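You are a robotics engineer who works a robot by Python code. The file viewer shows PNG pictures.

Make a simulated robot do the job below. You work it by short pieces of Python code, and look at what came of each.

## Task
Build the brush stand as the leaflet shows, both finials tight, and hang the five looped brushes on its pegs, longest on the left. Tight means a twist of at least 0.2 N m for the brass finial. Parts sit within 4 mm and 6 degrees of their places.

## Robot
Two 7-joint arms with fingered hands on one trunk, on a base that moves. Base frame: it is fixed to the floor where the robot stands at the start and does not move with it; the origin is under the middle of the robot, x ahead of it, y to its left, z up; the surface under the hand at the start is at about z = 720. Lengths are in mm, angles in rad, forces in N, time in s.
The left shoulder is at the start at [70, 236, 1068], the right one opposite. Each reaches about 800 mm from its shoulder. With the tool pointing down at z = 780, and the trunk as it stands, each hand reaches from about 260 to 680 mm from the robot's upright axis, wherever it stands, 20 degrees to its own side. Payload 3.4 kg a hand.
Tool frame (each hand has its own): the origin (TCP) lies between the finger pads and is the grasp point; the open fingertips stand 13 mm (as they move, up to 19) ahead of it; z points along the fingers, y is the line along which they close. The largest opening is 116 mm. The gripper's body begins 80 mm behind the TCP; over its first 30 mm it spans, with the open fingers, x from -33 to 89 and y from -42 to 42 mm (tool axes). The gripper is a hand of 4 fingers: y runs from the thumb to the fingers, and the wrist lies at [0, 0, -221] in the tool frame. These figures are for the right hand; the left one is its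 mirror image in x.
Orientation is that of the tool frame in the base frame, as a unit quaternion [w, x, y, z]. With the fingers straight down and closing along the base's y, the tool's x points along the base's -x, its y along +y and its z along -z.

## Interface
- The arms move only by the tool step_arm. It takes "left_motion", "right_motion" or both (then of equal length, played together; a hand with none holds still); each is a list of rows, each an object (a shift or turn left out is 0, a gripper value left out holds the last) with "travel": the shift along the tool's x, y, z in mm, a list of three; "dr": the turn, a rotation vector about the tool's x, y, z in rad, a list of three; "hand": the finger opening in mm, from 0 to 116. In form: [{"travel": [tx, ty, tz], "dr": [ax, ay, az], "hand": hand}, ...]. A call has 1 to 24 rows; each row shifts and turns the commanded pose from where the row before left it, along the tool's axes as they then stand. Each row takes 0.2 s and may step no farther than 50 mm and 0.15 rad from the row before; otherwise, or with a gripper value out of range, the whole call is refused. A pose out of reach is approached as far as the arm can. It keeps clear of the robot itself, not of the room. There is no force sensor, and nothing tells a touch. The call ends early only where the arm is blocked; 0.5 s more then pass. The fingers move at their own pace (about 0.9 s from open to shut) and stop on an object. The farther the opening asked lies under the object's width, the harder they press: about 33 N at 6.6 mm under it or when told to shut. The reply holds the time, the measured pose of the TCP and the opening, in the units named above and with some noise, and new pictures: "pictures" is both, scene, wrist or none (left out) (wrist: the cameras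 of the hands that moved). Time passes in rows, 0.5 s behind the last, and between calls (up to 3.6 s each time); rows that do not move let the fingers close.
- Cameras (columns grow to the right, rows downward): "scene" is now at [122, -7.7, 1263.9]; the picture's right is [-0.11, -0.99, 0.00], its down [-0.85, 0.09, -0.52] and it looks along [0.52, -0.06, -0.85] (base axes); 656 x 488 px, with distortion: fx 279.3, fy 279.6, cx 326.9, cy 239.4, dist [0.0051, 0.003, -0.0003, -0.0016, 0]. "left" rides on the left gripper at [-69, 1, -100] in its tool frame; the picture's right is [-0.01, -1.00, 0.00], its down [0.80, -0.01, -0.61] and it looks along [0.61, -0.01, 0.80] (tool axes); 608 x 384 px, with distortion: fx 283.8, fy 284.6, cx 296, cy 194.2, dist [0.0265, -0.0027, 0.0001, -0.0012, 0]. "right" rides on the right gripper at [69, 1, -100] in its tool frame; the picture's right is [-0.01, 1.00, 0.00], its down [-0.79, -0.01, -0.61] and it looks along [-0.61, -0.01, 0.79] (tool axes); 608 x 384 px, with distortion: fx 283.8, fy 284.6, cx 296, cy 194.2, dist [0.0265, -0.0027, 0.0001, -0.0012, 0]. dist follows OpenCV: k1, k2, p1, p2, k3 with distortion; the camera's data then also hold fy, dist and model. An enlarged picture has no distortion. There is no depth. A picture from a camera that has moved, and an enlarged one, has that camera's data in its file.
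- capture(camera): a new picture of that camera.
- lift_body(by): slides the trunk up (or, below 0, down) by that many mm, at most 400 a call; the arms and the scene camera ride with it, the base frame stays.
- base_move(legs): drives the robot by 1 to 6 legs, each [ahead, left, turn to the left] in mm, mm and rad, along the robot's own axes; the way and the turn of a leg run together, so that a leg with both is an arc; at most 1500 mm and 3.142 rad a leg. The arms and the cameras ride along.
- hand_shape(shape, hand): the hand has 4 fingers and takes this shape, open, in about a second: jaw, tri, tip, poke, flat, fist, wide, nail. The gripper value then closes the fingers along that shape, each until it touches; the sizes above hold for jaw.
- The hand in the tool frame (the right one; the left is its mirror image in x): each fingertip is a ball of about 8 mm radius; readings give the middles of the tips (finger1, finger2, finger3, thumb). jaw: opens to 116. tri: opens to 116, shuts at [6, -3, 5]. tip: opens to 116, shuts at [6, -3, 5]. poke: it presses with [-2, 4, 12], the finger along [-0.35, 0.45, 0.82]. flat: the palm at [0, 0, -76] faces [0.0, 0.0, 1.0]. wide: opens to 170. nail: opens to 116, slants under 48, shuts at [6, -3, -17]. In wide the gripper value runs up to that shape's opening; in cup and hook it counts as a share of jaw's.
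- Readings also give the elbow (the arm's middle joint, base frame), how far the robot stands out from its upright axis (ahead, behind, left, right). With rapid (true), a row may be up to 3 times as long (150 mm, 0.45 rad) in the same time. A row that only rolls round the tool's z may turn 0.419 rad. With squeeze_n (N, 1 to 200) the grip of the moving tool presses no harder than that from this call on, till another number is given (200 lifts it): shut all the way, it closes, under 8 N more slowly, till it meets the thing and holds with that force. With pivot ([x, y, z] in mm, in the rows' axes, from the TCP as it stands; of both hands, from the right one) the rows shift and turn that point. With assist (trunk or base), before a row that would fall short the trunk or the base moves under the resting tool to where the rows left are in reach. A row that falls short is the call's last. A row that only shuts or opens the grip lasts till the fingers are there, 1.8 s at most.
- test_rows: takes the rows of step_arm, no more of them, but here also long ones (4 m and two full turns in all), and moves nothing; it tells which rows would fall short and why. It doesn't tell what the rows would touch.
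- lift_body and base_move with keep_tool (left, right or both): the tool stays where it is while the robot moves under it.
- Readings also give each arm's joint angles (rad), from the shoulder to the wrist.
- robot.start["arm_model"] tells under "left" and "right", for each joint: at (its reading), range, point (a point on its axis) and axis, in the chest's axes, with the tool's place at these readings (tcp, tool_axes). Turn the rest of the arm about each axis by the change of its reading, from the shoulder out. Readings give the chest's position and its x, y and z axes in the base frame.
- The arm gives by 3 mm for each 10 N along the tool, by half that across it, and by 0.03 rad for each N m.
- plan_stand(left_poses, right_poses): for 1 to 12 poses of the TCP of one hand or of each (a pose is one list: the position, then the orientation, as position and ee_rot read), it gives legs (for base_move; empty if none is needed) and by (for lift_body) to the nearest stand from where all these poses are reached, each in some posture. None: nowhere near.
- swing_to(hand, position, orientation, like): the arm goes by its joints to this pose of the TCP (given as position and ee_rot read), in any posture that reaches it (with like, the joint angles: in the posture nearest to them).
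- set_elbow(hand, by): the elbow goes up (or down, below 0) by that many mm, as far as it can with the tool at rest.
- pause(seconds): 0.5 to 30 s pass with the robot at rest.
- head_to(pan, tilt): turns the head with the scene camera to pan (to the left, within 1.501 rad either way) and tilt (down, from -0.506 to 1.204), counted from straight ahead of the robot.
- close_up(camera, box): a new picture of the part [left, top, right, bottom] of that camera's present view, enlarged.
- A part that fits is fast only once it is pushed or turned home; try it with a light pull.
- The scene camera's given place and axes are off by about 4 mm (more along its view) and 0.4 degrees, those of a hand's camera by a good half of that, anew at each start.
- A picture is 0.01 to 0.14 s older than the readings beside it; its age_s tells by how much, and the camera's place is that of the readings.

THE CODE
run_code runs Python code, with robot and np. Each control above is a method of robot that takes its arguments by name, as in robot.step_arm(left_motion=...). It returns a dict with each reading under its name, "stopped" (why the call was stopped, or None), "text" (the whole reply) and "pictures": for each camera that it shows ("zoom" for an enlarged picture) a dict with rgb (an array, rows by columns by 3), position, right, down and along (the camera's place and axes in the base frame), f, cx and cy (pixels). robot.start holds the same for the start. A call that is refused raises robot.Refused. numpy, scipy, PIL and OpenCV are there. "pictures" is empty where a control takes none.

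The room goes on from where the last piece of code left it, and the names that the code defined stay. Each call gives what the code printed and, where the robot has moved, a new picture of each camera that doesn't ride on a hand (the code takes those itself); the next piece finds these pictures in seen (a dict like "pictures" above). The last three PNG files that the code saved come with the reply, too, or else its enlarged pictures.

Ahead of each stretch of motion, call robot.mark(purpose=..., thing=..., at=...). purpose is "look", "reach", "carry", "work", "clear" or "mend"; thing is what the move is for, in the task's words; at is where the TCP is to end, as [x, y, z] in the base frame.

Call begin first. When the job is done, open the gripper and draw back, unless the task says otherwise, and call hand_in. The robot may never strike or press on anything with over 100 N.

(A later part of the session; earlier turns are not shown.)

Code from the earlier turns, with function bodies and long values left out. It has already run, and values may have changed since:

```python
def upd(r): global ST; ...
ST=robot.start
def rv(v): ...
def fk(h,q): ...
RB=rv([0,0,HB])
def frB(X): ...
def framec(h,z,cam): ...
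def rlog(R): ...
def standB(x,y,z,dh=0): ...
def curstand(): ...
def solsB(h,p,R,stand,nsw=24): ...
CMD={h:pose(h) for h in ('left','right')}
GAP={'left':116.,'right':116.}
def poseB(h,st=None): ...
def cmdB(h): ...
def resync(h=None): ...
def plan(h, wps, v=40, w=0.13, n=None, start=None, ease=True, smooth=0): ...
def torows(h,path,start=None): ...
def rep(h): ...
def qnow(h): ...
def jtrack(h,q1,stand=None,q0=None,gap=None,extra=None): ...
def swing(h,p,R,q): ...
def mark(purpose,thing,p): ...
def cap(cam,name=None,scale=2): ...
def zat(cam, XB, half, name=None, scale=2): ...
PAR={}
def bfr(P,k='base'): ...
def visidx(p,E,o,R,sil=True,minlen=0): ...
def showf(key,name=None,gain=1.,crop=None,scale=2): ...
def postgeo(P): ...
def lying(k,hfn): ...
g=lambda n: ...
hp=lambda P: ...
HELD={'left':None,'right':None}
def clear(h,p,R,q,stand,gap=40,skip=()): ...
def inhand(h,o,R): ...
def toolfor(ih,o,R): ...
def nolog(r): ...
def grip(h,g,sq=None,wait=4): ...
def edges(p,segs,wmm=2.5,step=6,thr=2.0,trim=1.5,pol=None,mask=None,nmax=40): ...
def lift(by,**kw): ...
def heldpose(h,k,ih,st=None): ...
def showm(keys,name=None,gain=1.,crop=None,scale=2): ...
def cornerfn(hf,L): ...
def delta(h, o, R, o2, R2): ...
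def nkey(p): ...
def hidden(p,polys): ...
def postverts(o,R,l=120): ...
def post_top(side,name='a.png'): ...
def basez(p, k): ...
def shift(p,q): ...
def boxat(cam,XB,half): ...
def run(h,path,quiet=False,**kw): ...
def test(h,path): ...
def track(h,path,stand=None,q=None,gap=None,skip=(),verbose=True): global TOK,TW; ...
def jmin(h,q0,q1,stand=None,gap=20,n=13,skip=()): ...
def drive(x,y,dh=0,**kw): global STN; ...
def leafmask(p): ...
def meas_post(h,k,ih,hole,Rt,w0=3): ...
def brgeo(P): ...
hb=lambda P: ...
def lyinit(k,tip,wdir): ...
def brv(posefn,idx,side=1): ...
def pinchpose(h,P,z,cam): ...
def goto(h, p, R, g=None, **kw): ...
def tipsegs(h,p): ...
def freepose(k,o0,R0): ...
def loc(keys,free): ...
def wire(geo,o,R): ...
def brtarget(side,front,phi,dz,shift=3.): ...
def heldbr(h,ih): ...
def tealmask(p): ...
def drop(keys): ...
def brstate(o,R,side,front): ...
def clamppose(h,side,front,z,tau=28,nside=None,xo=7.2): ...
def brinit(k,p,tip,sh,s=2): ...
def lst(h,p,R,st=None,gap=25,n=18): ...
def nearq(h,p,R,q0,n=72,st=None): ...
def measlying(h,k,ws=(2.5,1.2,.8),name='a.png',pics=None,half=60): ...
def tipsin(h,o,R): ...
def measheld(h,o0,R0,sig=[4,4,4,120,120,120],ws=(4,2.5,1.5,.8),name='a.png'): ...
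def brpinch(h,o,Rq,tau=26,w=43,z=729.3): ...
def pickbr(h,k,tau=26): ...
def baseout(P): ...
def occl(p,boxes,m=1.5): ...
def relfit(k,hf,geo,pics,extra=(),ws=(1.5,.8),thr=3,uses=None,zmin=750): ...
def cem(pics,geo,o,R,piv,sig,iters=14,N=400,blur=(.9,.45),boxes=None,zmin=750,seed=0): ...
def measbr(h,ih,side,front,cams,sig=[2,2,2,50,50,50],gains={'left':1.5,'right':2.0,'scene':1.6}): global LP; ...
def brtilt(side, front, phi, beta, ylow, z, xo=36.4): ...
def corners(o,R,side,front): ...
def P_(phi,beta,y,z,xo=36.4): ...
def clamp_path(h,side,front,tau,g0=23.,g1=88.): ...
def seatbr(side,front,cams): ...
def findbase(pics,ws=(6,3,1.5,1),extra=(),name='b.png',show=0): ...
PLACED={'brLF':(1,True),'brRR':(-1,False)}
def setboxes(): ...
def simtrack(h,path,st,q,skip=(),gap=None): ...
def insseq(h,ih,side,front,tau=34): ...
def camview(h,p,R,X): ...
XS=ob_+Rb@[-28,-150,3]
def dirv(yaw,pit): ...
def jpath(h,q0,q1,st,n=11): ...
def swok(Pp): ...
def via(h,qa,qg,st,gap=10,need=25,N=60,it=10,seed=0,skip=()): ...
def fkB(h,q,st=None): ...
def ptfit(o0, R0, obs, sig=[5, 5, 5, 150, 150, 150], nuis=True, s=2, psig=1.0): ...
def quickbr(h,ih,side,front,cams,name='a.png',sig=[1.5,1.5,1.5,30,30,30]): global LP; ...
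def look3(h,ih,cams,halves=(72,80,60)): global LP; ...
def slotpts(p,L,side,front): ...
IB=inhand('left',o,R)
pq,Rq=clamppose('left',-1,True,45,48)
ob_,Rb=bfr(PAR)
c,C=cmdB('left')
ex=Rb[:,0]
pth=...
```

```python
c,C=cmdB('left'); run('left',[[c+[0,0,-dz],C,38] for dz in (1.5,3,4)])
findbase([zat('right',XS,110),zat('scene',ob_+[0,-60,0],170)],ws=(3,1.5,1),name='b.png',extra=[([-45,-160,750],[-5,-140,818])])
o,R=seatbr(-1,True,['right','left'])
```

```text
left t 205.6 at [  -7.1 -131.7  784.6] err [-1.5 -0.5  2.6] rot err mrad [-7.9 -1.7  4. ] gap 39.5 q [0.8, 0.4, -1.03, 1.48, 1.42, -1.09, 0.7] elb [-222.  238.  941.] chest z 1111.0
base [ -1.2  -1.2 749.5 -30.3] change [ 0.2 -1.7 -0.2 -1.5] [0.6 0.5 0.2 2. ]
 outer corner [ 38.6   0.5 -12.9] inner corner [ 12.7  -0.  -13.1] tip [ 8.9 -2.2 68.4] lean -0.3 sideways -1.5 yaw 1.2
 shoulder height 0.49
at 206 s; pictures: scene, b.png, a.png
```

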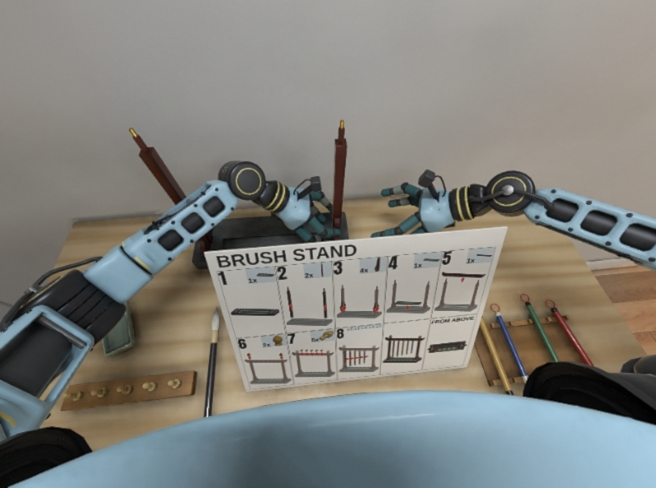

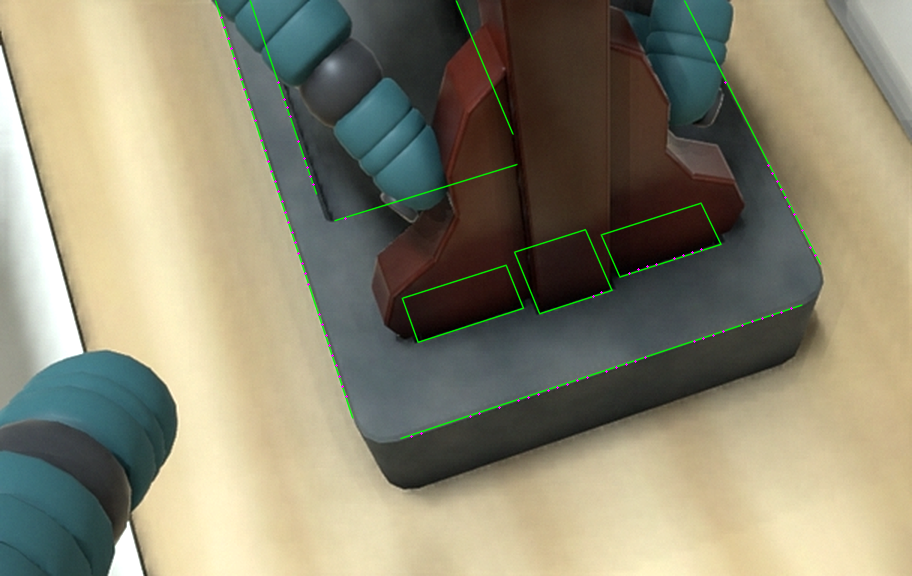

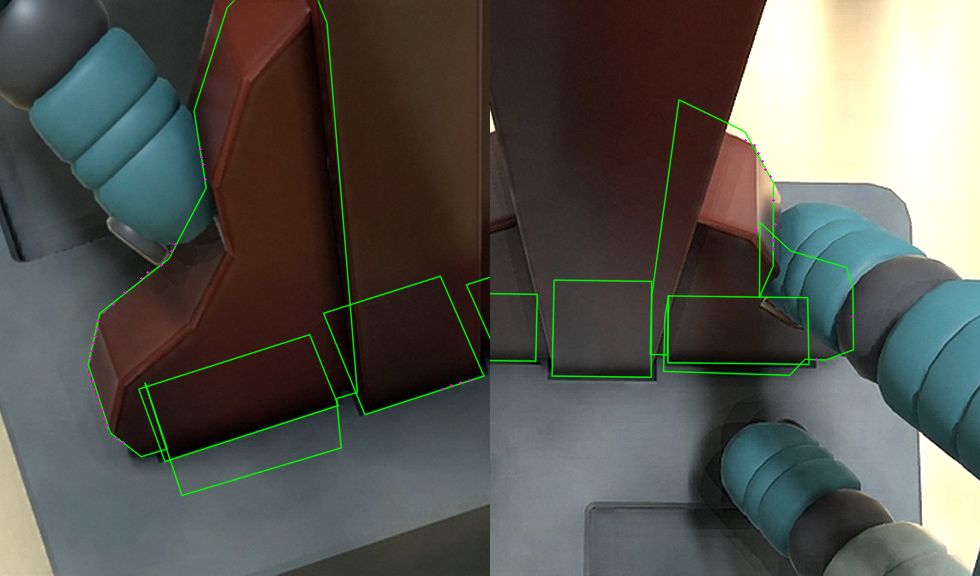

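```python
np.set_printoptions(precision=2,suppress=True,linewidth=170)
PLACED['brRF']=(-1,True); setboxes()
def brtilt2(side,front,phi,beta,yfar,z,xo=36.4):
    # top tipped away from the holding hand by beta; low corner on the far side, yfar beyond the slot's middle
    ob_,Rb=bfr(PAR); ny=1 if front else -1; s=-1 if front else 1; _,R=brtarget(side,front,phi,0)
    R=rv(ny*Rb[:,0]*np.radians(beta))@R
    return ob_+Rb@[s*xo,150*side-ny*yfar,z]-R@[29.2,-13.7,-6],R
o3,R3=lying('br3',hb)(PAR); pg3,Rg3=brpinch('right',o3,R3,26); ih3=(Rg3.T@(o3-pg3),Rg3.T@R3); print(pg3,Rg3[:,2])
def insseq2(h,ih,side,front,tau=44):
    W=[toolfor(ih,*brtilt2(side,front,20,10,2,45)),toolfor(ih,*brtilt2(side,front,20,10,4,10)),toolfor(ih,*brtilt2(side,front,20,10,7,-3)),toolfor(ih,*brtarget(side,front,20,-8.5))]
    P=[[w[0],w[1],14] for w in W]; ny=1 if front else -1
    pq,Rq=clamppose(h,side,front,45,tau,xo=5); P+=[[W[-1][0]+[0,ny*20,8],W[-1][1],23],[pq+[0,ny*24,8],Rq,88],[pq,Rq,88],[pq+[0,ny*25,25],Rq,60]]
    out=[P[0]]
    for a in P[1:]: out+=[[x[0],x[1],a[2]] for x in plan(h,[tuple(a[:2])],start=tuple(out[-1][:2]),v=30,w=.12,ease=False)]
    return out
P=insseq2('right',ih3,1,False); print([(p+R@[0,0,-221]).round() for p,R,_ in P[:6]])
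for sy,sz in ((100,1111),(100,1180),(100,1250),(60,1150)):
    st=standB(-485,sy,sz)
    for q in solsB('right',P[0][0],P[0][1],st,24):
        ok,mj,w,Q=simtrack('right',P,st,q,skip=('table','base','postL','brLF','brLFt','wall'))
        if ok and mj>.05 and all(v[0]>8 for v in w.values()): print(sy,sz,q.round(2).tolist(),mj,w,Q[-1].round(1))
print(robot.start['text'][:1500] if 'text' in robot.start else list(robot.start))
```

```text
[-403.69 -190.54  742.12] [ 0.03 -0.44 -0.9 ]
[array([ 61., -46., 969.]), array([ 61., -45., 951.]), array([ 61., -44., 934.]), array([ 61., -41., 921.]), array([ 60., -56., 900.]), array([ 60., -69., 879.])]
time: 0.0
left_position: [449.4, 189.3, 1044.6]
left_ee_rot: [-0.001, 0.0, 1.0, 0.0]
left_finger_gap: 115.9
left_shape: jaw
left_fingertips: [[-19.0, 66.7, 5.3], [19.2, 65.5, 5.7], [17.7, -65.1, 4.8], [-18.6, -66.2, 4.9]]
left_joint angles: [1.822, 0.757, -1.271, 1.681, -1.316, 2.011, -0.562]
left_elbow: [277.5, 405.9, 1131.6]
right_position: [364.3, -187.9, 996.6]
right_ee_rot: [-0.001, 0.0, 1.0, 0.0]
right_finger_gap: 115.9
right_shape: jaw
right_fingertips: [[19.7, 66.3, 4.9], [-18.8, 65.7, 5.1], [-19.3, -66.0, 4.7], [18.8, -65.9, 4.8]]
right_joint angles: [1.571, 0.922, -1.047, 2.122, -1.279, 2.011, 2.836]
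right_elbow: [254.1, -436.7, 1084.9]
trunk travel left (down, up): [-575.0, 365.0]
robot x, y, heading: [1.1, 2.1, 0.006]
stands out: [545.0, 263.0, 476.0, 510.0]
chest position: [2.5, -1.3, 1067.4]
chest axes: [[1.0, 0.0, -0.0027], [0.0, 1.0, 0.0001], [0.0027, -0.0001, 1.0]]
head pan, tilt: [-0.11, 1.019]
at 206 s; pictures: none, as the robot has not moved
```

```python
def insseq3(h,ih,side,front,beta,tau=44):
    f=brtilt2 if beta<0 else brtilt; b=abs(beta)
    W=[toolfor(ih,*f(side,front,20,b,2,35)),toolfor(ih,*f(side,front,20,b,4,10)),toolfor(ih,*f(side,front,20,b,7,-3)),toolfor(ih,*brtarget(side,front,20,-8.5))]
    P=[[w[0],w[1],14] for w in W]; ny=1 if front else -1
    pq,Rq=clamppose(h,side,front,45,tau,xo=5); P+=[[W[-1][0]+[0,ny*20,8],W[-1][1],23],[pq+[0,ny*24,8],Rq,88],[pq,Rq,88],[pq+[0,ny*25,25],Rq,60]]
    out=[P[0]]
    for a in P[1:]: out+=[[x[0],x[1],a[2]] for x in plan(h,[tuple(a[:2])],start=tuple(out[-1][:2]),v=30,w=.12,ease=False)]
    return out
for h,stands in (('right',((100,1111),(100,1170),(100,1230),(40,1150))),('left',((-300,1111),(-250,1170),(-200,1170),(-120,1170)))):
  pg,Rg=brpinch(h,o3,R3,26); ih=(Rg.T@(o3-pg),Rg.T@R3)
  for beta in (-10,10):
    P=insseq3(h,ih,1,False,beta)
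    for sy,sz in stands:
        st=standB(-482,sy,sz); L=[]
        for q in solsB(h,P[0][0],P[0][1],st,24):
            ok,mj,w,Q=simtrack(h,P,st,q,skip=('table','base','postL','brLF','brLFt','wall'))
            L.append((ok,min([v[0] for v in w.values()]+[35]),mj,q.round(2).tolist(),w))
        L.sort(key=lambda x:(-x[0],-min(x[1],20)-20*min(x[2],.3))); print(h,beta,sy,sz,L[0] if L else None)
```

```text
right -10 100 1111 (True, -34, np.float64(0.02), [1.77, 0.21, -2.51, 1.21, -2.73, -0.84, -0.04], {'leaf': (26, 'fore', 4), 'postR': (-34, 'fore', 5)})
right -10 100 1170 (True, -27, np.float64(0.27), [1.2, 0.38, -1.67, 1.05, 2.47, -0.9, 0.4], {'leaf': (-27, 'fore', 4), 'postR': (-26, 'fore', 5)})
right -10 100 1230 (False, 2, np.float64(0.0), [0.84, 0.2, -1.05, 0.79, 1.87, -1.13, 0.38], {'leaf': (2, 'fore', 4), 'postR': (5, 'fore', 5)})
right -10 40 1150 (True, -34, np.float64(0.29), [1.25, 0.24, -1.69, 1.0, 2.47, -0.85, 0.49], {'leaf': (-34, 'upper', 4), 'postR': (-33, 'fore', 5)})
right 10 100 1111 (True, -30, np.float64(0.0), [1.54, 0.27, -2.45, 1.05, 0.65, 1.07, 2.77], {'leaf': (7, 'fore', 2), 'postR': (-30, 'fore', 0), 'brRRt': (27, 'fore', 2)})
right 10 100 1170 (True, -24, np.float64(0.04), [1.3, 0.21, -2.33, 0.77, 0.51, 1.14, 2.79], {'leaf': (-19, 'fore', 2), 'postR': (-24, 'fore', 5), 'brRRt': (28, 'fore', 2)})
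right 10 100 1230 None
right 10 40 1150 (True, -35, np.float64(0.04), [1.35, 0.09, -2.36, 0.79, 0.59, 1.04, 2.82], {'leaf': (-15, 'upper', 2), 'postR': (-35, 'fore', 5), 'brRRt': (25, 'fore', 2)})
left -10 -300 1111 (True, 27, np.float64(0.03), [1.77, 0.49, -2.48, 1.27, -1.77, 1.61, 0.49], {'leaf': (31, 'fore', 4), 'postR': (27, 'fore', 5)})
left -10 -250 1170 (True, 25, np.float64(0.1), [1.57, 0.35, -2.4, 1.11, -1.78, 1.62, 0.56], {'leaf': (25, 'fore', 4), 'postR': (27, 'fore', 5)})
left -10 -200 1170 (True, 16, np.float64(0.1), [1.55, 0.24, -2.39, 1.06, -1.71, 1.67, 0.6], {'leaf': (16, 'fore', 4), 'postR': (28, 'fore', 5)})
left -10 -120 1170 (False, -29, np.float64(0.0), [1.29, 0.15, -1.86, 0.9, -2.14, 1.96, 0.54], {'leaf': (-29, 'fore', 4), 'postR': (-3, 'fore', 6)})
left 10 -300 1111 (True, 1, np.float64(0.15), [1.52, 0.36, -2.38, 1.07, -2.04, 1.86, 0.57], {'leaf': (1, 'fore', 2), 'postR': (24, 'fore', 2), 'brRRt': (31, 'fore', 2)})
left 10 -250 1170 (True, -34, np.float64(0.15), [1.27, 0.17, -2.26, 0.74, -2.11, 1.86, 0.54], {'leaf': (-34, 'fore', 2), 'postR': (17, 'fore', 2), 'brRRt': (31, 'fore', 2)})
left 10 -200 1170 (False, -48, np.float64(0.0), [1.16, 0.08, -1.99, 0.62, -2.37, 1.97, 0.47], {'leaf': (-48, 'fore', 2), 'postR': (16, 'fore', 2), 'brRRt': (31, 'fore', 2)})
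left 10 -120 1170 None
at 206 s; pictures: none, as the robot has not moved
```

```python
pg3,Rg3=brpinch('left',o3,R3,26); ih3=(Rg3.T@(o3-pg3),Rg3.T@R3)
P=insseq3('left',ih3,1,False,-12)
for sx,sy,sz in ((-482,-320,1111),(-482,-290,1111),(-482,-320,1150),(-482,-290,1150),(-482,-290,1190),(-482,-260,1150)):
    st=standB(sx,sy,sz)
    for q in solsB('left',P[0][0],P[0][1],st,48):
        ok,mj,w,Q=simtrack('left',P,st,q,skip=('table','base','postL','brLF','brLFt','wall'))
        if ok and mj>.04 and all(v[0]>12 for v in w.values()): print(sy,sz,q.round(2).tolist(),mj,w,Q[-1].round(1))
for sx,sy,sz in ((-700,-300,1111),(-700,-300,1150),(-680,-300,1150)):
    print(sx,sy,sz); st=standB(sx,sy,sz)
    for q in solsB('left',pg3,Rg3,st,12):
        cl=clear('left',pg3,Rg3,q,st,29,('table',))
        if q[2]<0 and min(v[0] for v in cl.values())>0: print('  ',q,{k:v for k,v in cl.items() if v[0]<60})
```

```text
-320 1111 [1.73, 0.61, -2.36, 1.27, -1.89, 1.63, 0.42] 0.15 {'leaf': (22, 'fore', 4), 'postR': (27, 'fore', 5)} [ 1.8  0.8 -2.3  1.6 -2.   1.5  0.9]
-320 1111 [1.73, 0.61, -2.36, 1.27, 1.26, -1.63, -2.72] 0.15 {'leaf': (22, 'fore', 4), 'postR': (27, 'fore', 5)} [ 1.8  0.8 -2.3  1.6  1.1 -1.5 -2.2]
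-290 1111 [1.66, 0.6, -2.21, 1.28, -1.95, 1.73, 0.44] 0.21 {'leaf': (14, 'fore', 4), 'postR': (30, 'fore', 5)} [ 1.7  0.8 -2.2  1.6 -2.   1.6  0.9]
-290 1111 [1.66, 0.6, -2.21, 1.28, 1.19, -1.73, -2.7] 0.21 {'leaf': (14, 'fore', 4), 'postR': (30, 'fore', 5)} [ 1.7  0.8 -2.2  1.6  1.1 -1.6 -2.2]
-290 1111 [1.73, 0.55, -2.36, 1.28, -1.84, 1.66, 0.47] 0.14 {'leaf': (24, 'fore', 4), 'postR': (29, 'fore', 5)} [ 1.8  0.7 -2.3  1.6 -1.9  1.6  0.9]
-290 1111 [1.73, 0.55, -2.36, 1.28, 1.3, -1.66, -2.67] 0.14 {'leaf': (24, 'fore', 4), 'postR': (29, 'fore', 5)} [ 1.8  0.7 -2.3  1.6  1.2 -1.6 -2.2]
-320 1150 [1.53, 0.63, -2.16, 1.18, -2.05, 1.66, 0.41] 0.3 {'leaf': (13, 'fore', 4), 'postR': (26, 'fore', 5)} [ 1.5  0.8 -2.1  1.5 -2.1  1.6  0.9]
-320 1150 [1.53, 0.63, -2.16, 1.18, 1.09, -1.66, -2.74] 0.27 {'leaf': (13, 'fore', 4), 'postR': (26, 'fore', 5)} [ 1.5  0.8 -2.1  1.5  1.  -1.6 -2.3]
-320 1150 [1.6, 0.58, -2.3, 1.18, -1.93, 1.6, 0.43] 0.2 {'leaf': (22, 'fore', 4), 'postR': (25, 'fore', 5)} [ 1.6  0.7 -2.3  1.5 -2.   1.5  0.9]
-320 1150 [1.6, 0.58, -2.3, 1.18, 1.21, -1.6, -2.71] 0.2 {'leaf': (22, 'fore', 4), 'postR': (25, 'fore', 5)} [ 1.6  0.7 -2.3  1.5  1.1 -1.5 -2.2]
-320 1150 [1.66, 0.53, -2.44, 1.18, -1.82, 1.53, 0.45] 0.07 {'leaf': (30, 'fore', 4), 'postR': (24, 'fore', 5)} [ 1.7  0.7 -2.4  1.5 -1.9  1.4  1. ]
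-320 1150 [1.66, 0.53, -2.44, 1.18, 1.32, -1.53, -2.69] 0.07 {'leaf': (30, 'fore', 4), 'postR': (24, 'fore', 5)} [ 1.7  0.7 -2.4  1.5  1.2 -1.4 -2.2]
-290 1150 [1.53, 0.57, -2.17, 1.19, -2.01, 1.69, 0.45] 0.26 {'leaf': (15, 'fore', 4), 'postR': (28, 'fore', 5)} [ 1.5  0.7 -2.1  1.5 -2.1  1.6  0.9]
-290 1150 [1.53, 0.57, -2.17, 1.19, 1.14, -1.69, -2.69] 0.26 {'leaf': (15, 'fore', 4), 'postR': (28, 'fore', 5)} [ 1.5  0.7 -2.1  1.5  1.  -1.6 -2.2]
-290 1150 [1.6, 0.52, -2.31, 1.19, -1.89, 1.63, 0.48] 0.19 {'leaf': (24, 'fore', 4), 'postR': (27, 'fore', 5)} [ 1.6  0.7 -2.3  1.5 -2.   1.5  1. ]
-290 1150 [1.6, 0.52, -2.31, 1.19, 1.25, -1.63, -2.66] 0.19 {'leaf': (24, 'fore', 4), 'postR': (27, 'fore', 5)} [ 1.6  0.7 -2.3  1.5  1.1 -1.5 -2.2]
-290 1150 [1.66, 0.47, -2.44, 1.19, -1.78, 1.56, 0.5] 0.06 {'leaf': (31, 'fore', 4), 'postR': (26, 'fore', 5)} [ 1.7  0.6 -2.4  1.5 -1.9  1.4  1. ]
-290 1150 [1.66, 0.47, -2.44, 1.19, 1.36, -1.56, -2.64] 0.06 {'leaf': (32, 'fore', 4), 'postR': (26, 'fore', 5)} [ 1.7  0.6 -2.4  1.5  1.2 -1.4 -2.1]
-290 1190 [1.47, 0.49, -2.25, 1.07, -1.95, 1.59, 0.48] 0.25 {'leaf': (16, 'fore', 4), 'postR': (24, 'fore', 5)} [ 1.5  0.6 -2.2  1.4 -2.1  1.5  1. ]
-290 1190 [1.47, 0.49, -2.25, 1.07, 1.19, -1.59, -2.67] 0.25 {'leaf': (16, 'fore', 4), 'postR': (24, 'fore', 5)} [ 1.5  0.6 -2.2  1.4  1.1 -1.5 -2.2]
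-290 1190 [1.52, 0.44, -2.38, 1.07, -1.84, 1.53, 0.5] 0.13 {'leaf': (20, 'fore', 4), 'postR': (23, 'fore', 5)} [ 1.6  0.6 -2.4  1.4 -2.   1.4  1. ]
-290 1190 [1.52, 0.44, -2.38, 1.07, 1.3, -1.53, -2.65] 0.13 {'leaf': (21, 'fore', 4), 'postR': (23, 'fore', 5)} [ 1.6  0.6 -2.4  1.4  1.2 -1.4 -2.1]
-260 1150 [1.54, 0.51, -2.17, 1.19, -1.96, 1.73, 0.5] 0.23 {'leaf': (16, 'fore', 4), 'postR': (29, 'fore', 5)} [ 1.5  0.6 -2.1  1.5 -2.1  1.6  1. ]
-260 1150 [1.54, 0.51, -2.17, 1.19, 1.18, -1.73, -2.64] 0.23 {'leaf': (16, 'fore', 4), 'postR': (29, 'fore', 5)} [ 1.5  0.6 -2.1  1.5  1.1 -1.6 -2.2]
-260 1150 [1.6, 0.46, -2.31, 1.19, -1.85, 1.66, 0.52] 0.19 {'leaf': (24, 'fore', 4), 'postR': (28, 'fore', 5)} [ 1.6  0.6 -2.3  1.5 -2.   1.6  1. ]
-260 1150 [1.6, 0.46, -2.31, 1.19, 1.29, -1.66, -2.62] 0.19 {'leaf': (24, 'fore', 4), 'postR': (28, 'fore', 5)} [ 1.6  0.6 -2.3  1.5  1.2 -1.6 -2.1]
-260 1150 [1.66, 0.4, -2.44, 1.19, -1.74, 1.59, 0.54] 0.06 {'leaf': (31, 'fore', 4), 'postR': (27, 'fore', 5)} [ 1.7  0.5 -2.4  1.5 -1.8  1.5  1. ]
-260 1150 [1.66, 0.4, -2.44, 1.19, 1.4, -1.59, -2.61] 0.06 {'leaf': (31, 'fore', 4), 'postR': (27, 'fore', 5)} [ 1.7  0.5 -2.4  1.5  1.3 -1.5 -2.1]
-700 -300 1111
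   [ 1.28  1.13 -1.95  2.33 -2.02  0.77  1.34] {'leaf': (50, 'hand')}
   [ 1.28  1.13 -1.95  2.33  1.12 -0.77 -1.8 ] {'leaf': (50, 'hand')}
   [-0.33  0.12 -0.15  2.33 -2.62  1.83  0.43] {'leaf': (50, 'hand')}
   [-0.33  0.12 -0.15  2.33  0.52 -1.83 -2.71] {'leaf': (50, 'hand')}
   [-0.2   0.6  -0.36  2.33 -2.32  1.54  0.79] {'leaf': (50, 'hand')}
   [-0.2   0.6  -0.36  2.33  0.82 -1.54 -2.35] {'leaf': (50, 'hand')}
   [ 0.21  1.02 -0.82  2.33 -2.13  1.18  1.07] {'leaf': (50, 'hand')}
   [ 0.21  1.02 -0.82  2.33  1.01 -1.18 -2.07] {'leaf': (50, 'hand')}
-700 -300 1150
   [ 1.12  1.08 -1.9   2.23 -2.11  0.73  1.32] {'leaf': (50, 'hand')}
   [ 1.12  1.08 -1.9   2.23  1.03 -0.73 -1.82] {'leaf': (50, 'hand')}
   [-0.37  0.11 -0.15  2.23 -2.65  1.71  0.35] {'leaf': (50, 'hand')}
   [-0.37  0.11 -0.15  2.23  0.49 -1.71 -2.79] {'leaf': (50, 'hand')}
   [-0.24  0.58 -0.39  2.23 -2.38  1.44  0.71] {'leaf': (50, 'hand')}
   [-0.24  0.58 -0.39  2.23  0.77 -1.44 -2.43] {'leaf': (50, 'hand')}
   [ 0.16  0.98 -0.87  2.23 -2.19  1.1   1.01] {'leaf': (50, 'hand')}
   [ 0.16  0.98 -0.87  2.23  0.95 -1.1  -2.13] {'leaf': (50, 'hand')}
-680 -300 1150
   [ 1.19  1.09 -2.02  2.29 -2.2   0.69  1.42] {'leaf': (50, 'hand')}
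   [ 1.19  1.09 -2.02  2.29  0.94 -0.69 -1.72] {'leaf': (50, 'hand')}
   [-0.45  0.15 -0.16  2.29 -2.64  1.67  0.38] {'leaf': (50, 'hand')}
   [-0.45  0.15 -0.16  2.29  0.5  -1.67 -2.76] {'leaf': (50, 'hand')}
   [-0.3   0.63 -0.4   2.29 -2.39  1.4   0.74] {'leaf': (50, 'hand')}
   [-0.3   0.63 -0.4   2.29  0.75 -1.4  -2.4 ] {'leaf': (50, 'hand')}
   [ 0.14  1.03 -0.91  2.29 -2.23  1.06  1.07] {'leaf': (50, 'hand')}
   [ 0.14  1.03 -0.91  2.29  0.91 -1.06 -2.08] {'leaf': (50, 'hand')}
at 206 s; pictures: none, as the robot has not moved
```

```python
def run2(pl,pr,quiet=False,**kw):
    n=max(len(pl),len(pr)); pl=pl+[pl[-1]]*(n-len(pl)); pr=pr+[pr[-1]]*(n-len(pr))
    for i in range(0,n,24):
        a,b=pl[i:i+24],pr[i:i+24]; r=upd(robot.step_arm(left_motion=torows('left',a),right_motion=torows('right',b),**kw))
        for h,ch in (('left',a),('right',b)): CMD[h]=(frB(ch[-1][0]),RB@ch[-1][1]); GAP[h]=ch[-1][2]
        extra=[l for l in r['text'].split('\n') if not any(l.startswith(k) for k in ('time','left_','right_','trunk','robot x','stands','chest','head')) and 'allow a turn' not in l]
        if extra: print(extra)
        if r.get('stopped') or any('out of reach' in l for l in extra): rep('left'); rep('right'); resync(); raise RuntimeError('fell short')
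    if not quiet: rep('left'); rep('right')
def ridecheck(h,p,R,q,st0,st1,gap,n=8,skip=()):
    w={}
    for t in np.linspace(0,1,n):
        d=(st1[0]-st0[0])*t
        for k,v in clear(h,p+d,R,q,(st0[0]+d,st0[1]),gap,skip).items():
            if k not in w or v[0]<w[k][0]: w[k]=v+(round(t,2),)
    return {k:v for k,v in w.items() if v[0]<70}
st=curstand(); st1=standB(-735,-290,1111); c,C=cmdB('left'); cr,Cr=cmdB('right')
RL=framec('left',dirv(-60,45),[0,0,1])
pl=[[c,C,62]]*2+[[c+[0,3,4],C,62],[c+[-1,12,16],C,62]]
pl+=[[a,b,max(29,62-6*max(0,i-1))] for i,(a,b,_) in enumerate(plan('left',[(c+[-12,35,60],C),(c+[-50,70,170],C@rv(.4*rlog(C.T@RL))),(np.array([-80,-30,1065.]),RL)],start=tuple(pl[-1][:2]),v=40,smooth=2))]
RRt=framec('right',dirv(25,40),[0,0,1]); pr=plan('right',[(cr+[-5,-25,90],Cr@rv(.25*rlog(Cr.T@RRt))),(np.array([-85,-290,1075.]),RRt,60)],n=len(pl),smooth=2)
ql=track('left',pl[3:],skip=('table','base')); qr=track('right',pr,skip=('table','base')); print(len(pl))
print(ridecheck('left',*pl[-1][:2],ql,st,st1,29),ridecheck('right',*pr[-1][:2],qr,st,st1,60))
ph3=pg3-Rg3[:,2]*50+[0,0,6]
for q in solsB('left',ph3,Rg3,st1,18):
    if q[2]<0 and q[5]<0: print(q,jmin('left',ql,q,st1,29),swok(jpath('left',ql,q,st1)),(st1[0]+fk('left',q)[2][3]).round())
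```

```text
track 10 rows; ik fails [] end q [1.12, 0.83, -0.67, 2.31, 1.48, -1.43, 1.85] {'leaf': (52, 'fore', 0), 'postL': (23, 'fore', 2), 'postR': (19, 'hand', 1), 'brRR': (26, 'hand', 0), 'brRRt': (6, 'hand', 0), 'brRF': (26, 'hand', 0), 'brRFt': (9, 'hand', 0)}
  track 13 rows; ik fails [8, 9, 10, 11, 12] end q [0.61, 1.71, -0.1, 2.51, -1.49, 1.03, -0.99] {'leaf': (21, 'hand', 6)}
13
{'leaf': (52, 'hand', np.float64(0.29))} {'leaf': (61, 'hand', np.float64(0.29))}
[ 1.27  1.19 -1.71  2.33  1.37 -0.92 -1.97] 54 (np.float64(31.12576454744901), np.float64(0.0)) [-547.  190. 1070.]
[ 1.93  1.03 -2.42  2.33  1.49 -0.62 -1.9 ] 54 (np.float64(56.73083367041797), np.float64(0.0)) [-513.  170. 1147.]
[-0.11  0.19 -0.13  2.33  0.68 -1.98 -2.56] 54 (np.float64(39.934750018461905), np.float64(0.0)) [-668.   -5.  841.]
[-0.04  0.52 -0.26  2.33  0.92 -1.76 -2.34] 54 (np.float64(32.06930422751089), np.float64(0.0)) [-649.   76.  869.]
[ 0.11  0.83 -0.47  2.33  1.1  -1.5  -2.18] 54 (np.float64(30.6288748841826), np.float64(0.0)) [-620.  140.  922.]
[ 0.48  1.09 -0.88  2.33  1.24 -1.22 -2.06] 54 (np.float64(30.611210040570814), np.float64(0.0)) [-585.  179.  991.]
at 206 s; pictures: none, as the robot has not moved
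```

```python
RL=framec('left',dirv(-85,58),[0,0,1])@rv([0,0,-1.0])
for sgn in (1,-1):
    RL=framec('left',dirv(-85,58),[0,0,1])@rv([0,0,sgn*1.0])
    pl=[[c,C,62]]*2+[[c+[0,3,4],C,62],[c+[-1,12,16],C,62]]
    pl+=[[a,b,max(29,62-6*max(0,i-1))] for i,(a,b,_) in enumerate(plan('left',[(c+[-12,35,60],C),(c+[-45,70,170],C@rv(.4*rlog(C.T@RL))),(np.array([-70,-40,1050.]),RL)],start=tuple(pl[-1][:2]),v=40,w=.14,smooth=2))]
    ql=track('left',pl[3:],skip=('table','base')); print(len(pl),ridecheck('left',*pl[-1][:2],ql,st,st1,29))
    if ql[6]<0.5: PL,QL=pl,ql
for e,yaw,pit in (([-40,-380,1060],60,45),([-20,-330,1060],60,40),([-40,-450,1040],55,45),([0,-400,1060],45,45)):
    RRt=framec('right',dirv(yaw,pit),[0,0,1]); pr=plan('right',[(cr+[3,-30,90],Cr@rv(.25*rlog(Cr.T@RRt))),(np.array(e,float),RRt,60)],n=12,smooth=2)
    qr=track('right',pr,skip=('table','base')); print(e,ridecheck('right',*pr[-1][:2],qr,st,st1,60))
```

```text
track 11 rows; ik fails [] end q [1.26, 0.63, -0.8, 1.96, 1.68, -1.66, 0.36] {'leaf': (52, 'fore', 0), 'postL': (20, 'fore', 3), 'postR': (19, 'hand', 1), 'brRR': (26, 'hand', 0), 'brRRt': (6, 'hand', 0), 'brRF': (26, 'hand', 0), 'brRFt': (9, 'hand', 0)}
14 {'leaf': (34, 'hand', np.float64(0.43))}
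  track 12 rows; ik fails [] end q [1.26, 0.63, -0.79, 1.96, 1.68, -1.66, 2.36] {'leaf': (52, 'fore', 0), 'postL': (23, 'fore', 2), 'postR': (19, 'hand', 1), 'brRR': (26, 'hand', 0), 'brRRt': (6, 'hand', 0), 'brRF': (26, 'hand', 0), 'brRFt': (9, 'hand', 0)}
15 {'leaf': (36, 'hand', np.float64(0.43))}
  track 12 rows; ik fails [] end q [1.03, 1.6, -0.71, 1.94, -0.94, 1.24, -2.26] {'leaf': (36, 'fore', 0)}
[-40, -380, 1060] {}
  track 12 rows; ik fails [] end q [1.05, 1.49, -0.73, 1.99, -1.02, 1.12, -2.15] {'leaf': (36, 'fore', 0)}
[-20, -330, 1060] {'leaf': (59, 'hand', np.float64(0.43))}
  track 12 rows; ik fails [] end q [0.95, 1.75, -0.77, 1.84, -0.83, 1.2, -2.46] {'leaf': (36, 'fore', 0)}
[-40, -450, 1040] {}
  track 12 rows; ik fails [] end q [1.05, 1.56, -0.71, 1.93, -1.15, 1.16, -1.99] {'leaf': (35, 'fore', 0)}
[0, -400, 1060] {'wall': (65, 'hand', np.float64(0.0))}
at 206 s; pictures: none, as the robot has not moved
```

```python
np.set_printoptions(precision=1,suppress=True,linewidth=170)
RRt=framec('right',dirv(60,40),[0,0,1]); pr=plan('right',[(cr+[3,-30,90],Cr@rv(.25*rlog(Cr.T@RRt))),(np.array([-20,-330,1060.]),RRt,60)],n=len(PL),smooth=2)
assert test('left',PL) and test('right',pr)
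mark('clear','bracket',PL[-1][0]); run2(PL,pr,squeeze_n=20)
st=curstand(); print(ridecheck('left',*poseB('left'),qnow('left'),st,st1,29),ridecheck('right',*poseB('right'),qnow('right'),st,st1,60))
zat('scene',ob_+[0,-150,40],90,'a.png',1.5);
```

```text
every row is in reach
every row is in reach
left t 213.2 at [ -71.8  -38.5 1050.3] err [-1.8  1.5  0.3] rot err mrad [-0.6  4.3  1.5] gap 28.6 q [1.26, 0.64, -0.79, 1.98, 1.69, -1.66, 0.38] elb [-192.  303. 1059.] chest z 1111.6
right t 213.2 at [ -19.  -333.9 1058.8] err [ 1.  -3.9 -1.2] rot err mrad [ 9.4 -1.1  3.8] gap 59.8 q [0.99, 1.52, -0.69, 2.0, -0.98, 1.11, -2.19] elb [-377. -590. 1113.] chest z 1111.6
{'leaf': (35, 'hand', np.float64(0.43))} {'leaf': (60, 'hand', np.float64(0.43))}
at 213 s; pictures: scene, a.png
```

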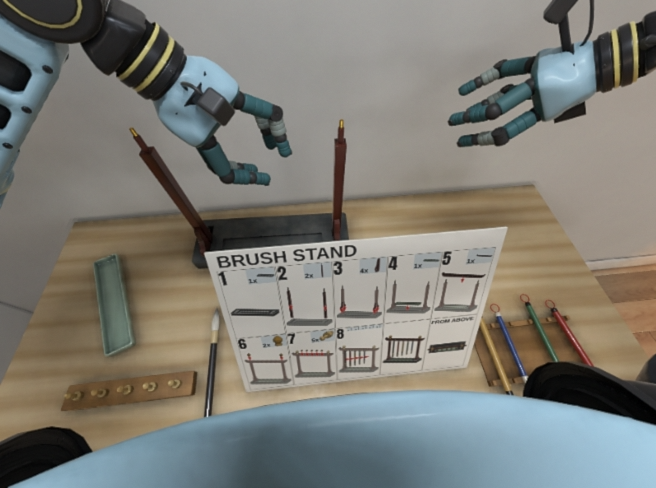

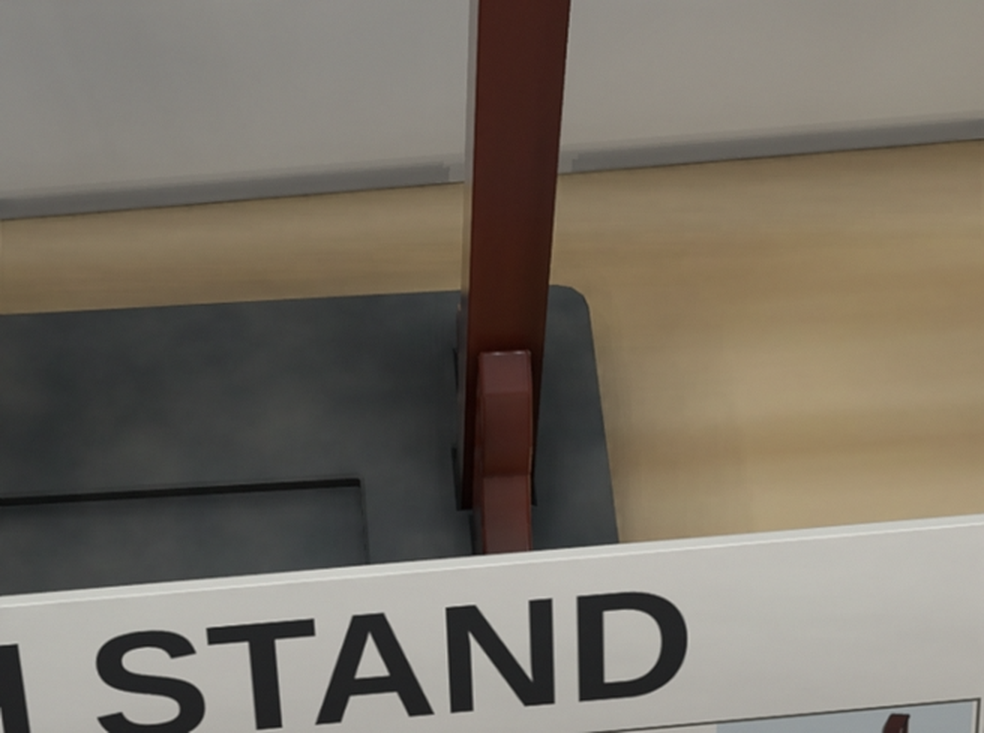

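```python
mark('reach','bracket',pg3)
drive(-725,-285)
s2=cap('scene','a.png')
o3,R3=measlying('scene','br3',ws=(4,2,1),half=70,name='b.png')
```

```text
stand [-721.1 -289.3 1111.8] [1.4 1.7 6.7]
left t 215.7 at [-308.6 -242.9 1050.1] err [0. 0. 0.] rot err mrad [0. 0. 0.] gap 28.6 q [1.26, 0.64, -0.79, 1.99, 1.69, -1.66, 0.38] elb [-431.   98. 1059.] chest z 1111.8
right t 215.7 at [-253.3 -537.7 1059.5] err [0. 0. 0.] rot err mrad [0. 0. 0.] gap 59.8 q [0.99, 1.52, -0.68, 1.99, -0.99, 1.12, -2.18] elb [-611. -798. 1112.] chest z 1111.8
br3 [-408.4 -219.    84.7] change [ 0.5  0.1 16.3] points 64 median px 0.25
at 216 s; pictures: scene, a.png, b.png
```

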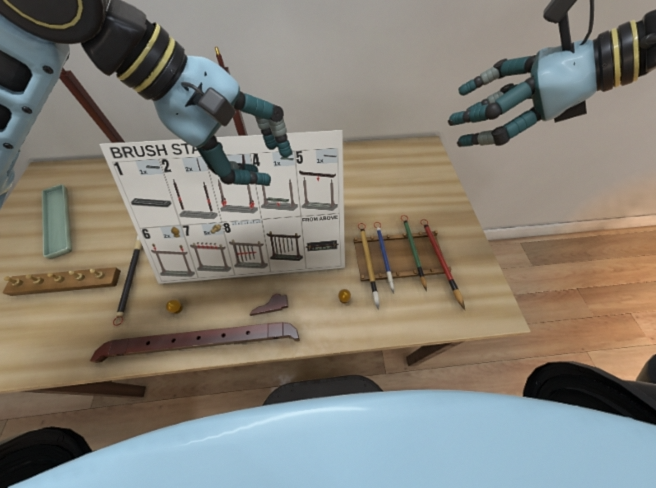

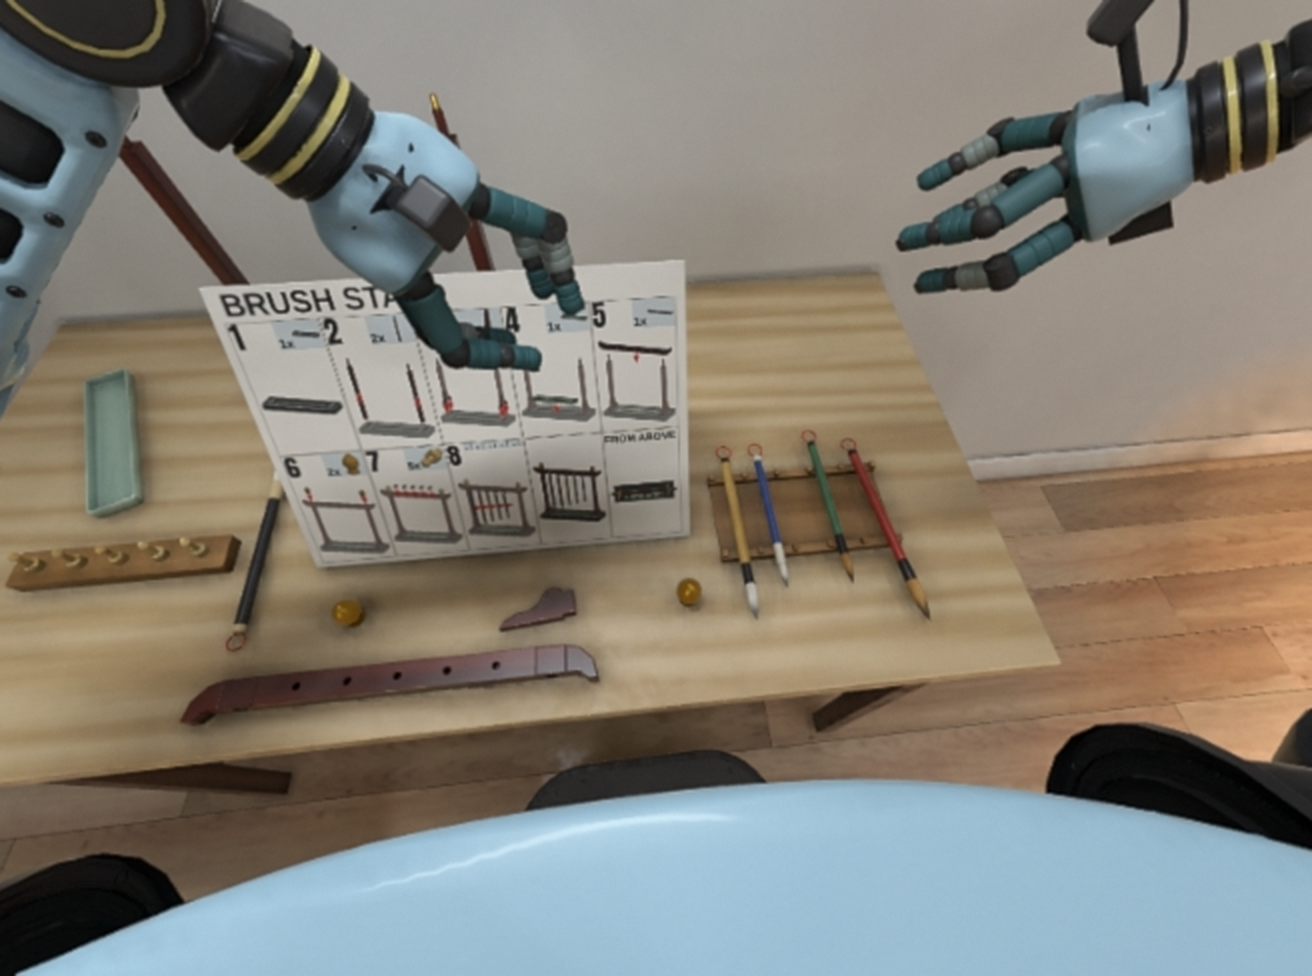

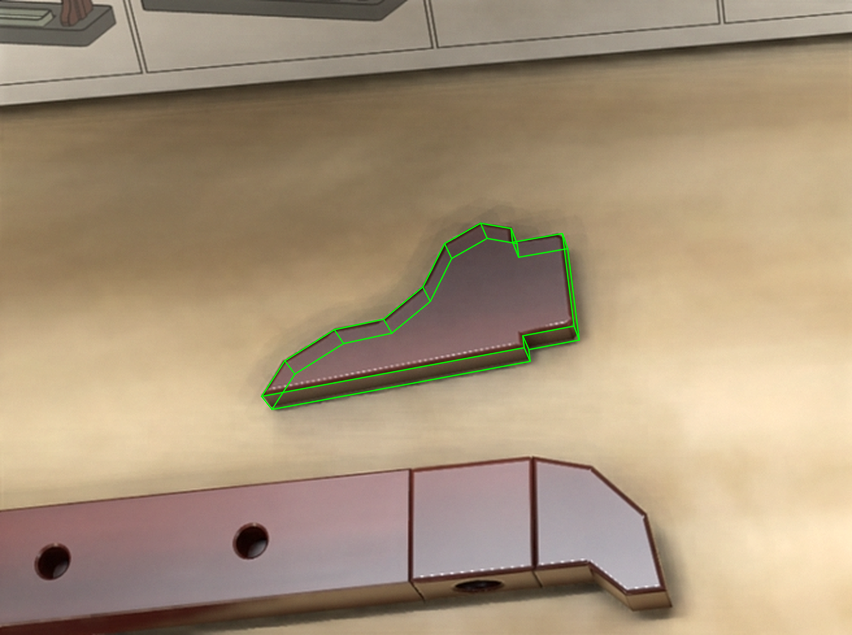

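```python
KEEP={}
KEEP['railR']=zat('scene',[-455,-200,730],75,'a.png',1.5); KEEP['railL']=zat('scene',[-455,85,730],85); KEEP['rail']=zat('scene',[-455,-57,730],230)
KEEP['finR']=zat('scene',[-400,-360,735],40,'b.png',1.2); KEEP['finL']=zat('scene',[-385,0,735],40,'c.png',1.2)
KEEP['brushes']=zat('scene',[-300,-530,735],215); KEEP['loops']=zat('scene',[-190,-530,735],130); KEEP['black']=zat('scene',[-380,120,725],80)
```

```text
at 216 s; pictures: a.png, b.png, c.png
```

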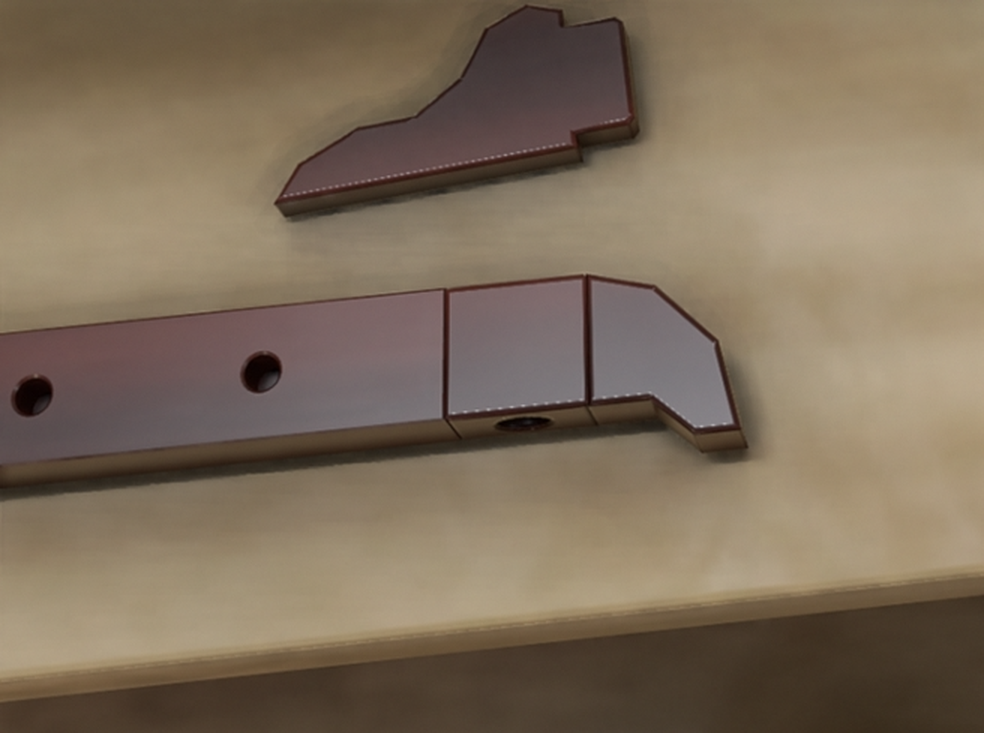

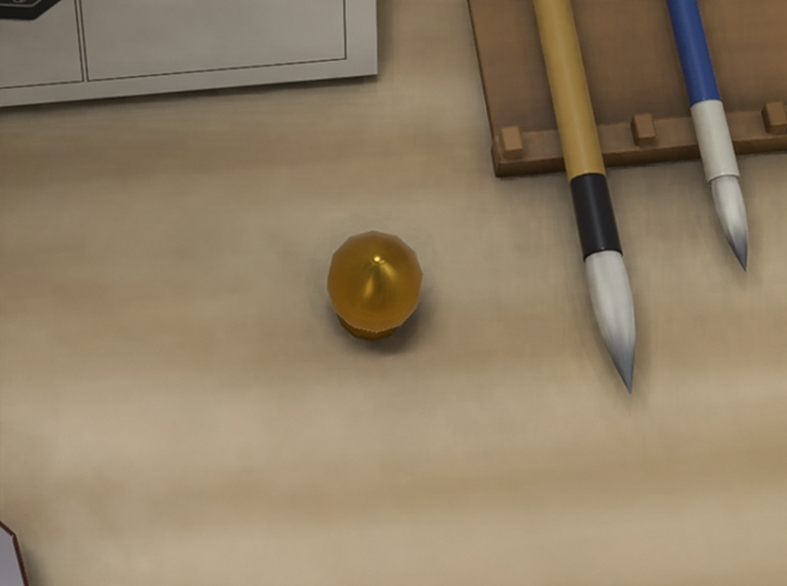

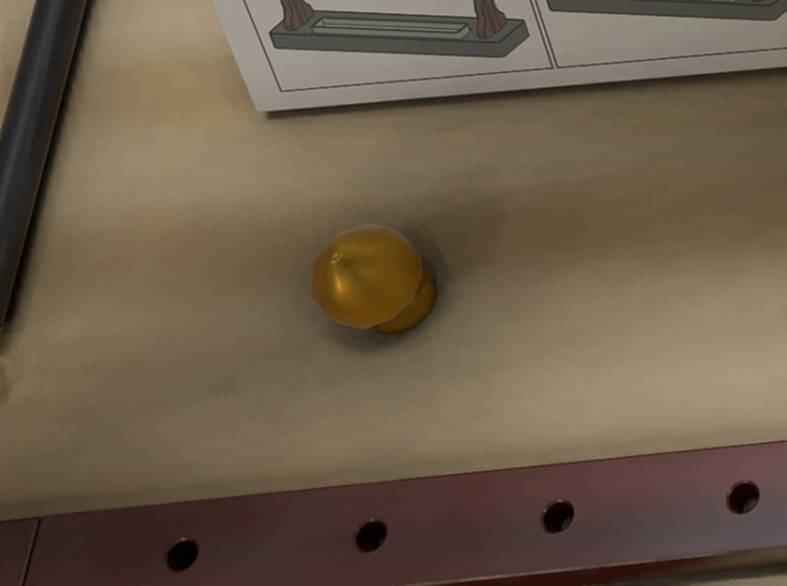

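```python
st=curstand(); pg3,Rg3=brpinch('left',o3,R3,26); ph3=pg3-Rg3[:,2]*50+[0,0,6]; q0=qnow('left')
q=nearq('left',ph3,Rg3,[1.27,1.19,-1.71,2.33,1.37,-0.92,-1.97],48); print(q.round(2).tolist()); jtrack('left',q)
print(simtrack('left',plan('left',[(pg3,Rg3)],start=(ph3,Rg3)),st,q)[:3])
assert jmin('left',q0,q,gap=29)>30
swing('left',ph3,Rg3,q)
o3,R3=measlying('left','br3',ws=(2.5,1.2,.8),half=75)
```

```text
[1.33, 1.2, -1.8, 2.37, 1.32, -0.89, -1.9]
  joint path {'wall': (362, 'hand', np.float64(0.15)), 'leaf': (49, 'hand', np.float64(0.6)), 'table': (54, 'hand', np.float64(1.0)), 'base': (260, 'hand', np.float64(0.6)), 'postL': (361, 'fore', np.float64(0.0)), 'postR': (238, 'hand', np.float64(0.25)), 'brLF': (409, 'hand', np.float64(0.8)), 'brLFt': (416, 'hand', np.float64(0.75)), 'brRR': (316, 'hand', np.float64(0.55)), 'brRRt': (304, 'hand', np.float64(0.5)), 'brRF': (266, 'hand', np.float64(0.6)), 'brRFt': (270, 'hand', np.float64(0.55))} mid [[-308.0, -235.0, 979.0], [-321.0, -214.0, 906.0], [-354.0, -189.0, 842.0]]
(True, np.float64(0.19), {'table': (3, 'hand', 1)})
left t 218.0 at [-405.4 -168.3  790.9] err [ 0.1  0.2 -2.2] rot err mrad [-2.3  1.8 -0.6] gap 28.6 q [1.28, 1.21, -1.75, 2.38, 1.31, -0.9, -1.9] elb [-538.  194. 1072.] chest z 1112.8
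br3 [-407.7 -218.9   79.1] change [ 0.6  0.  -5.6] points 125 median px 0.22
at 218 s; pictures: scene, a.png
```

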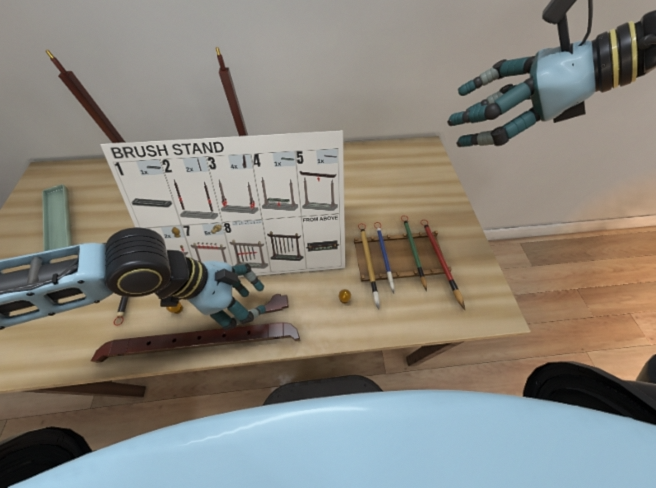

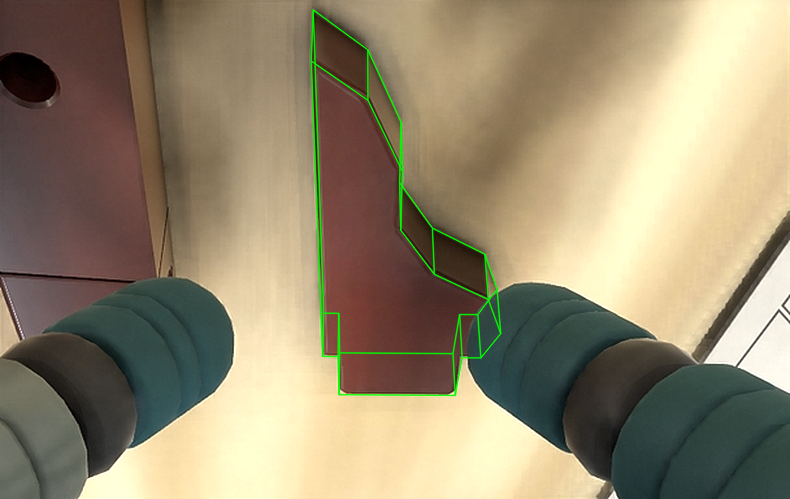

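```python
KEEP['railLcam']=cap('left')
o,R,pp=pickbr('left','br3',26)
IB=inhand('left',o,R); heldbr('left',IB); print(IB[0],1000*rlog(IB[1].T@ih3[1]))
```

```text
track 6 rows; ik fails [] end q [1.18, 1.05, -1.81, 2.25, 1.15, -0.82, -1.83] {'leaf': (49, 'hand', 5), 'table': (3, 'hand', 5)}
left t 219.6 at [-399.6 -188.9  743.8] err [3.2 1.4 2.2] rot err mrad [ 2.2  4.8 -0.1] gap 28.6 q [1.18, 1.06, -1.79, 2.25, 1.17, -0.83, -1.84] elb [-509.  176. 1047.] chest z 1112.9
br3 [-408.7 -219.4   78. ] change [-1.  -0.5 -1.1] points 124 median px 0.48
  tips in part [[-9.4, 44.5, 7.0], [-11.5, 10.7, 22.8], [33.7, 10.9, 22.7], [33.5, 43.9, 6.3]]
Traceback (most recent call last):
  File "code153", line 3, in <module>
    o,R,pp=pickbr('left','br3',26)
           ~~~~~~^^^^^^^^^^^^^^^^^
  File "code84", line 8, in pickbr
    assert abs(mid[0]-7.1)<2.5 and 38<mid[1]<47.5 and mid[2]<7,mid
           ^^^^^^^^^^^^^^^^^^^^^^^^^^^^^^^^^^^^^^^^^^^^^^^^^^^
AssertionError: [11.3 44.6  6.1]
at 220 s; pictures: scene, b.png
```

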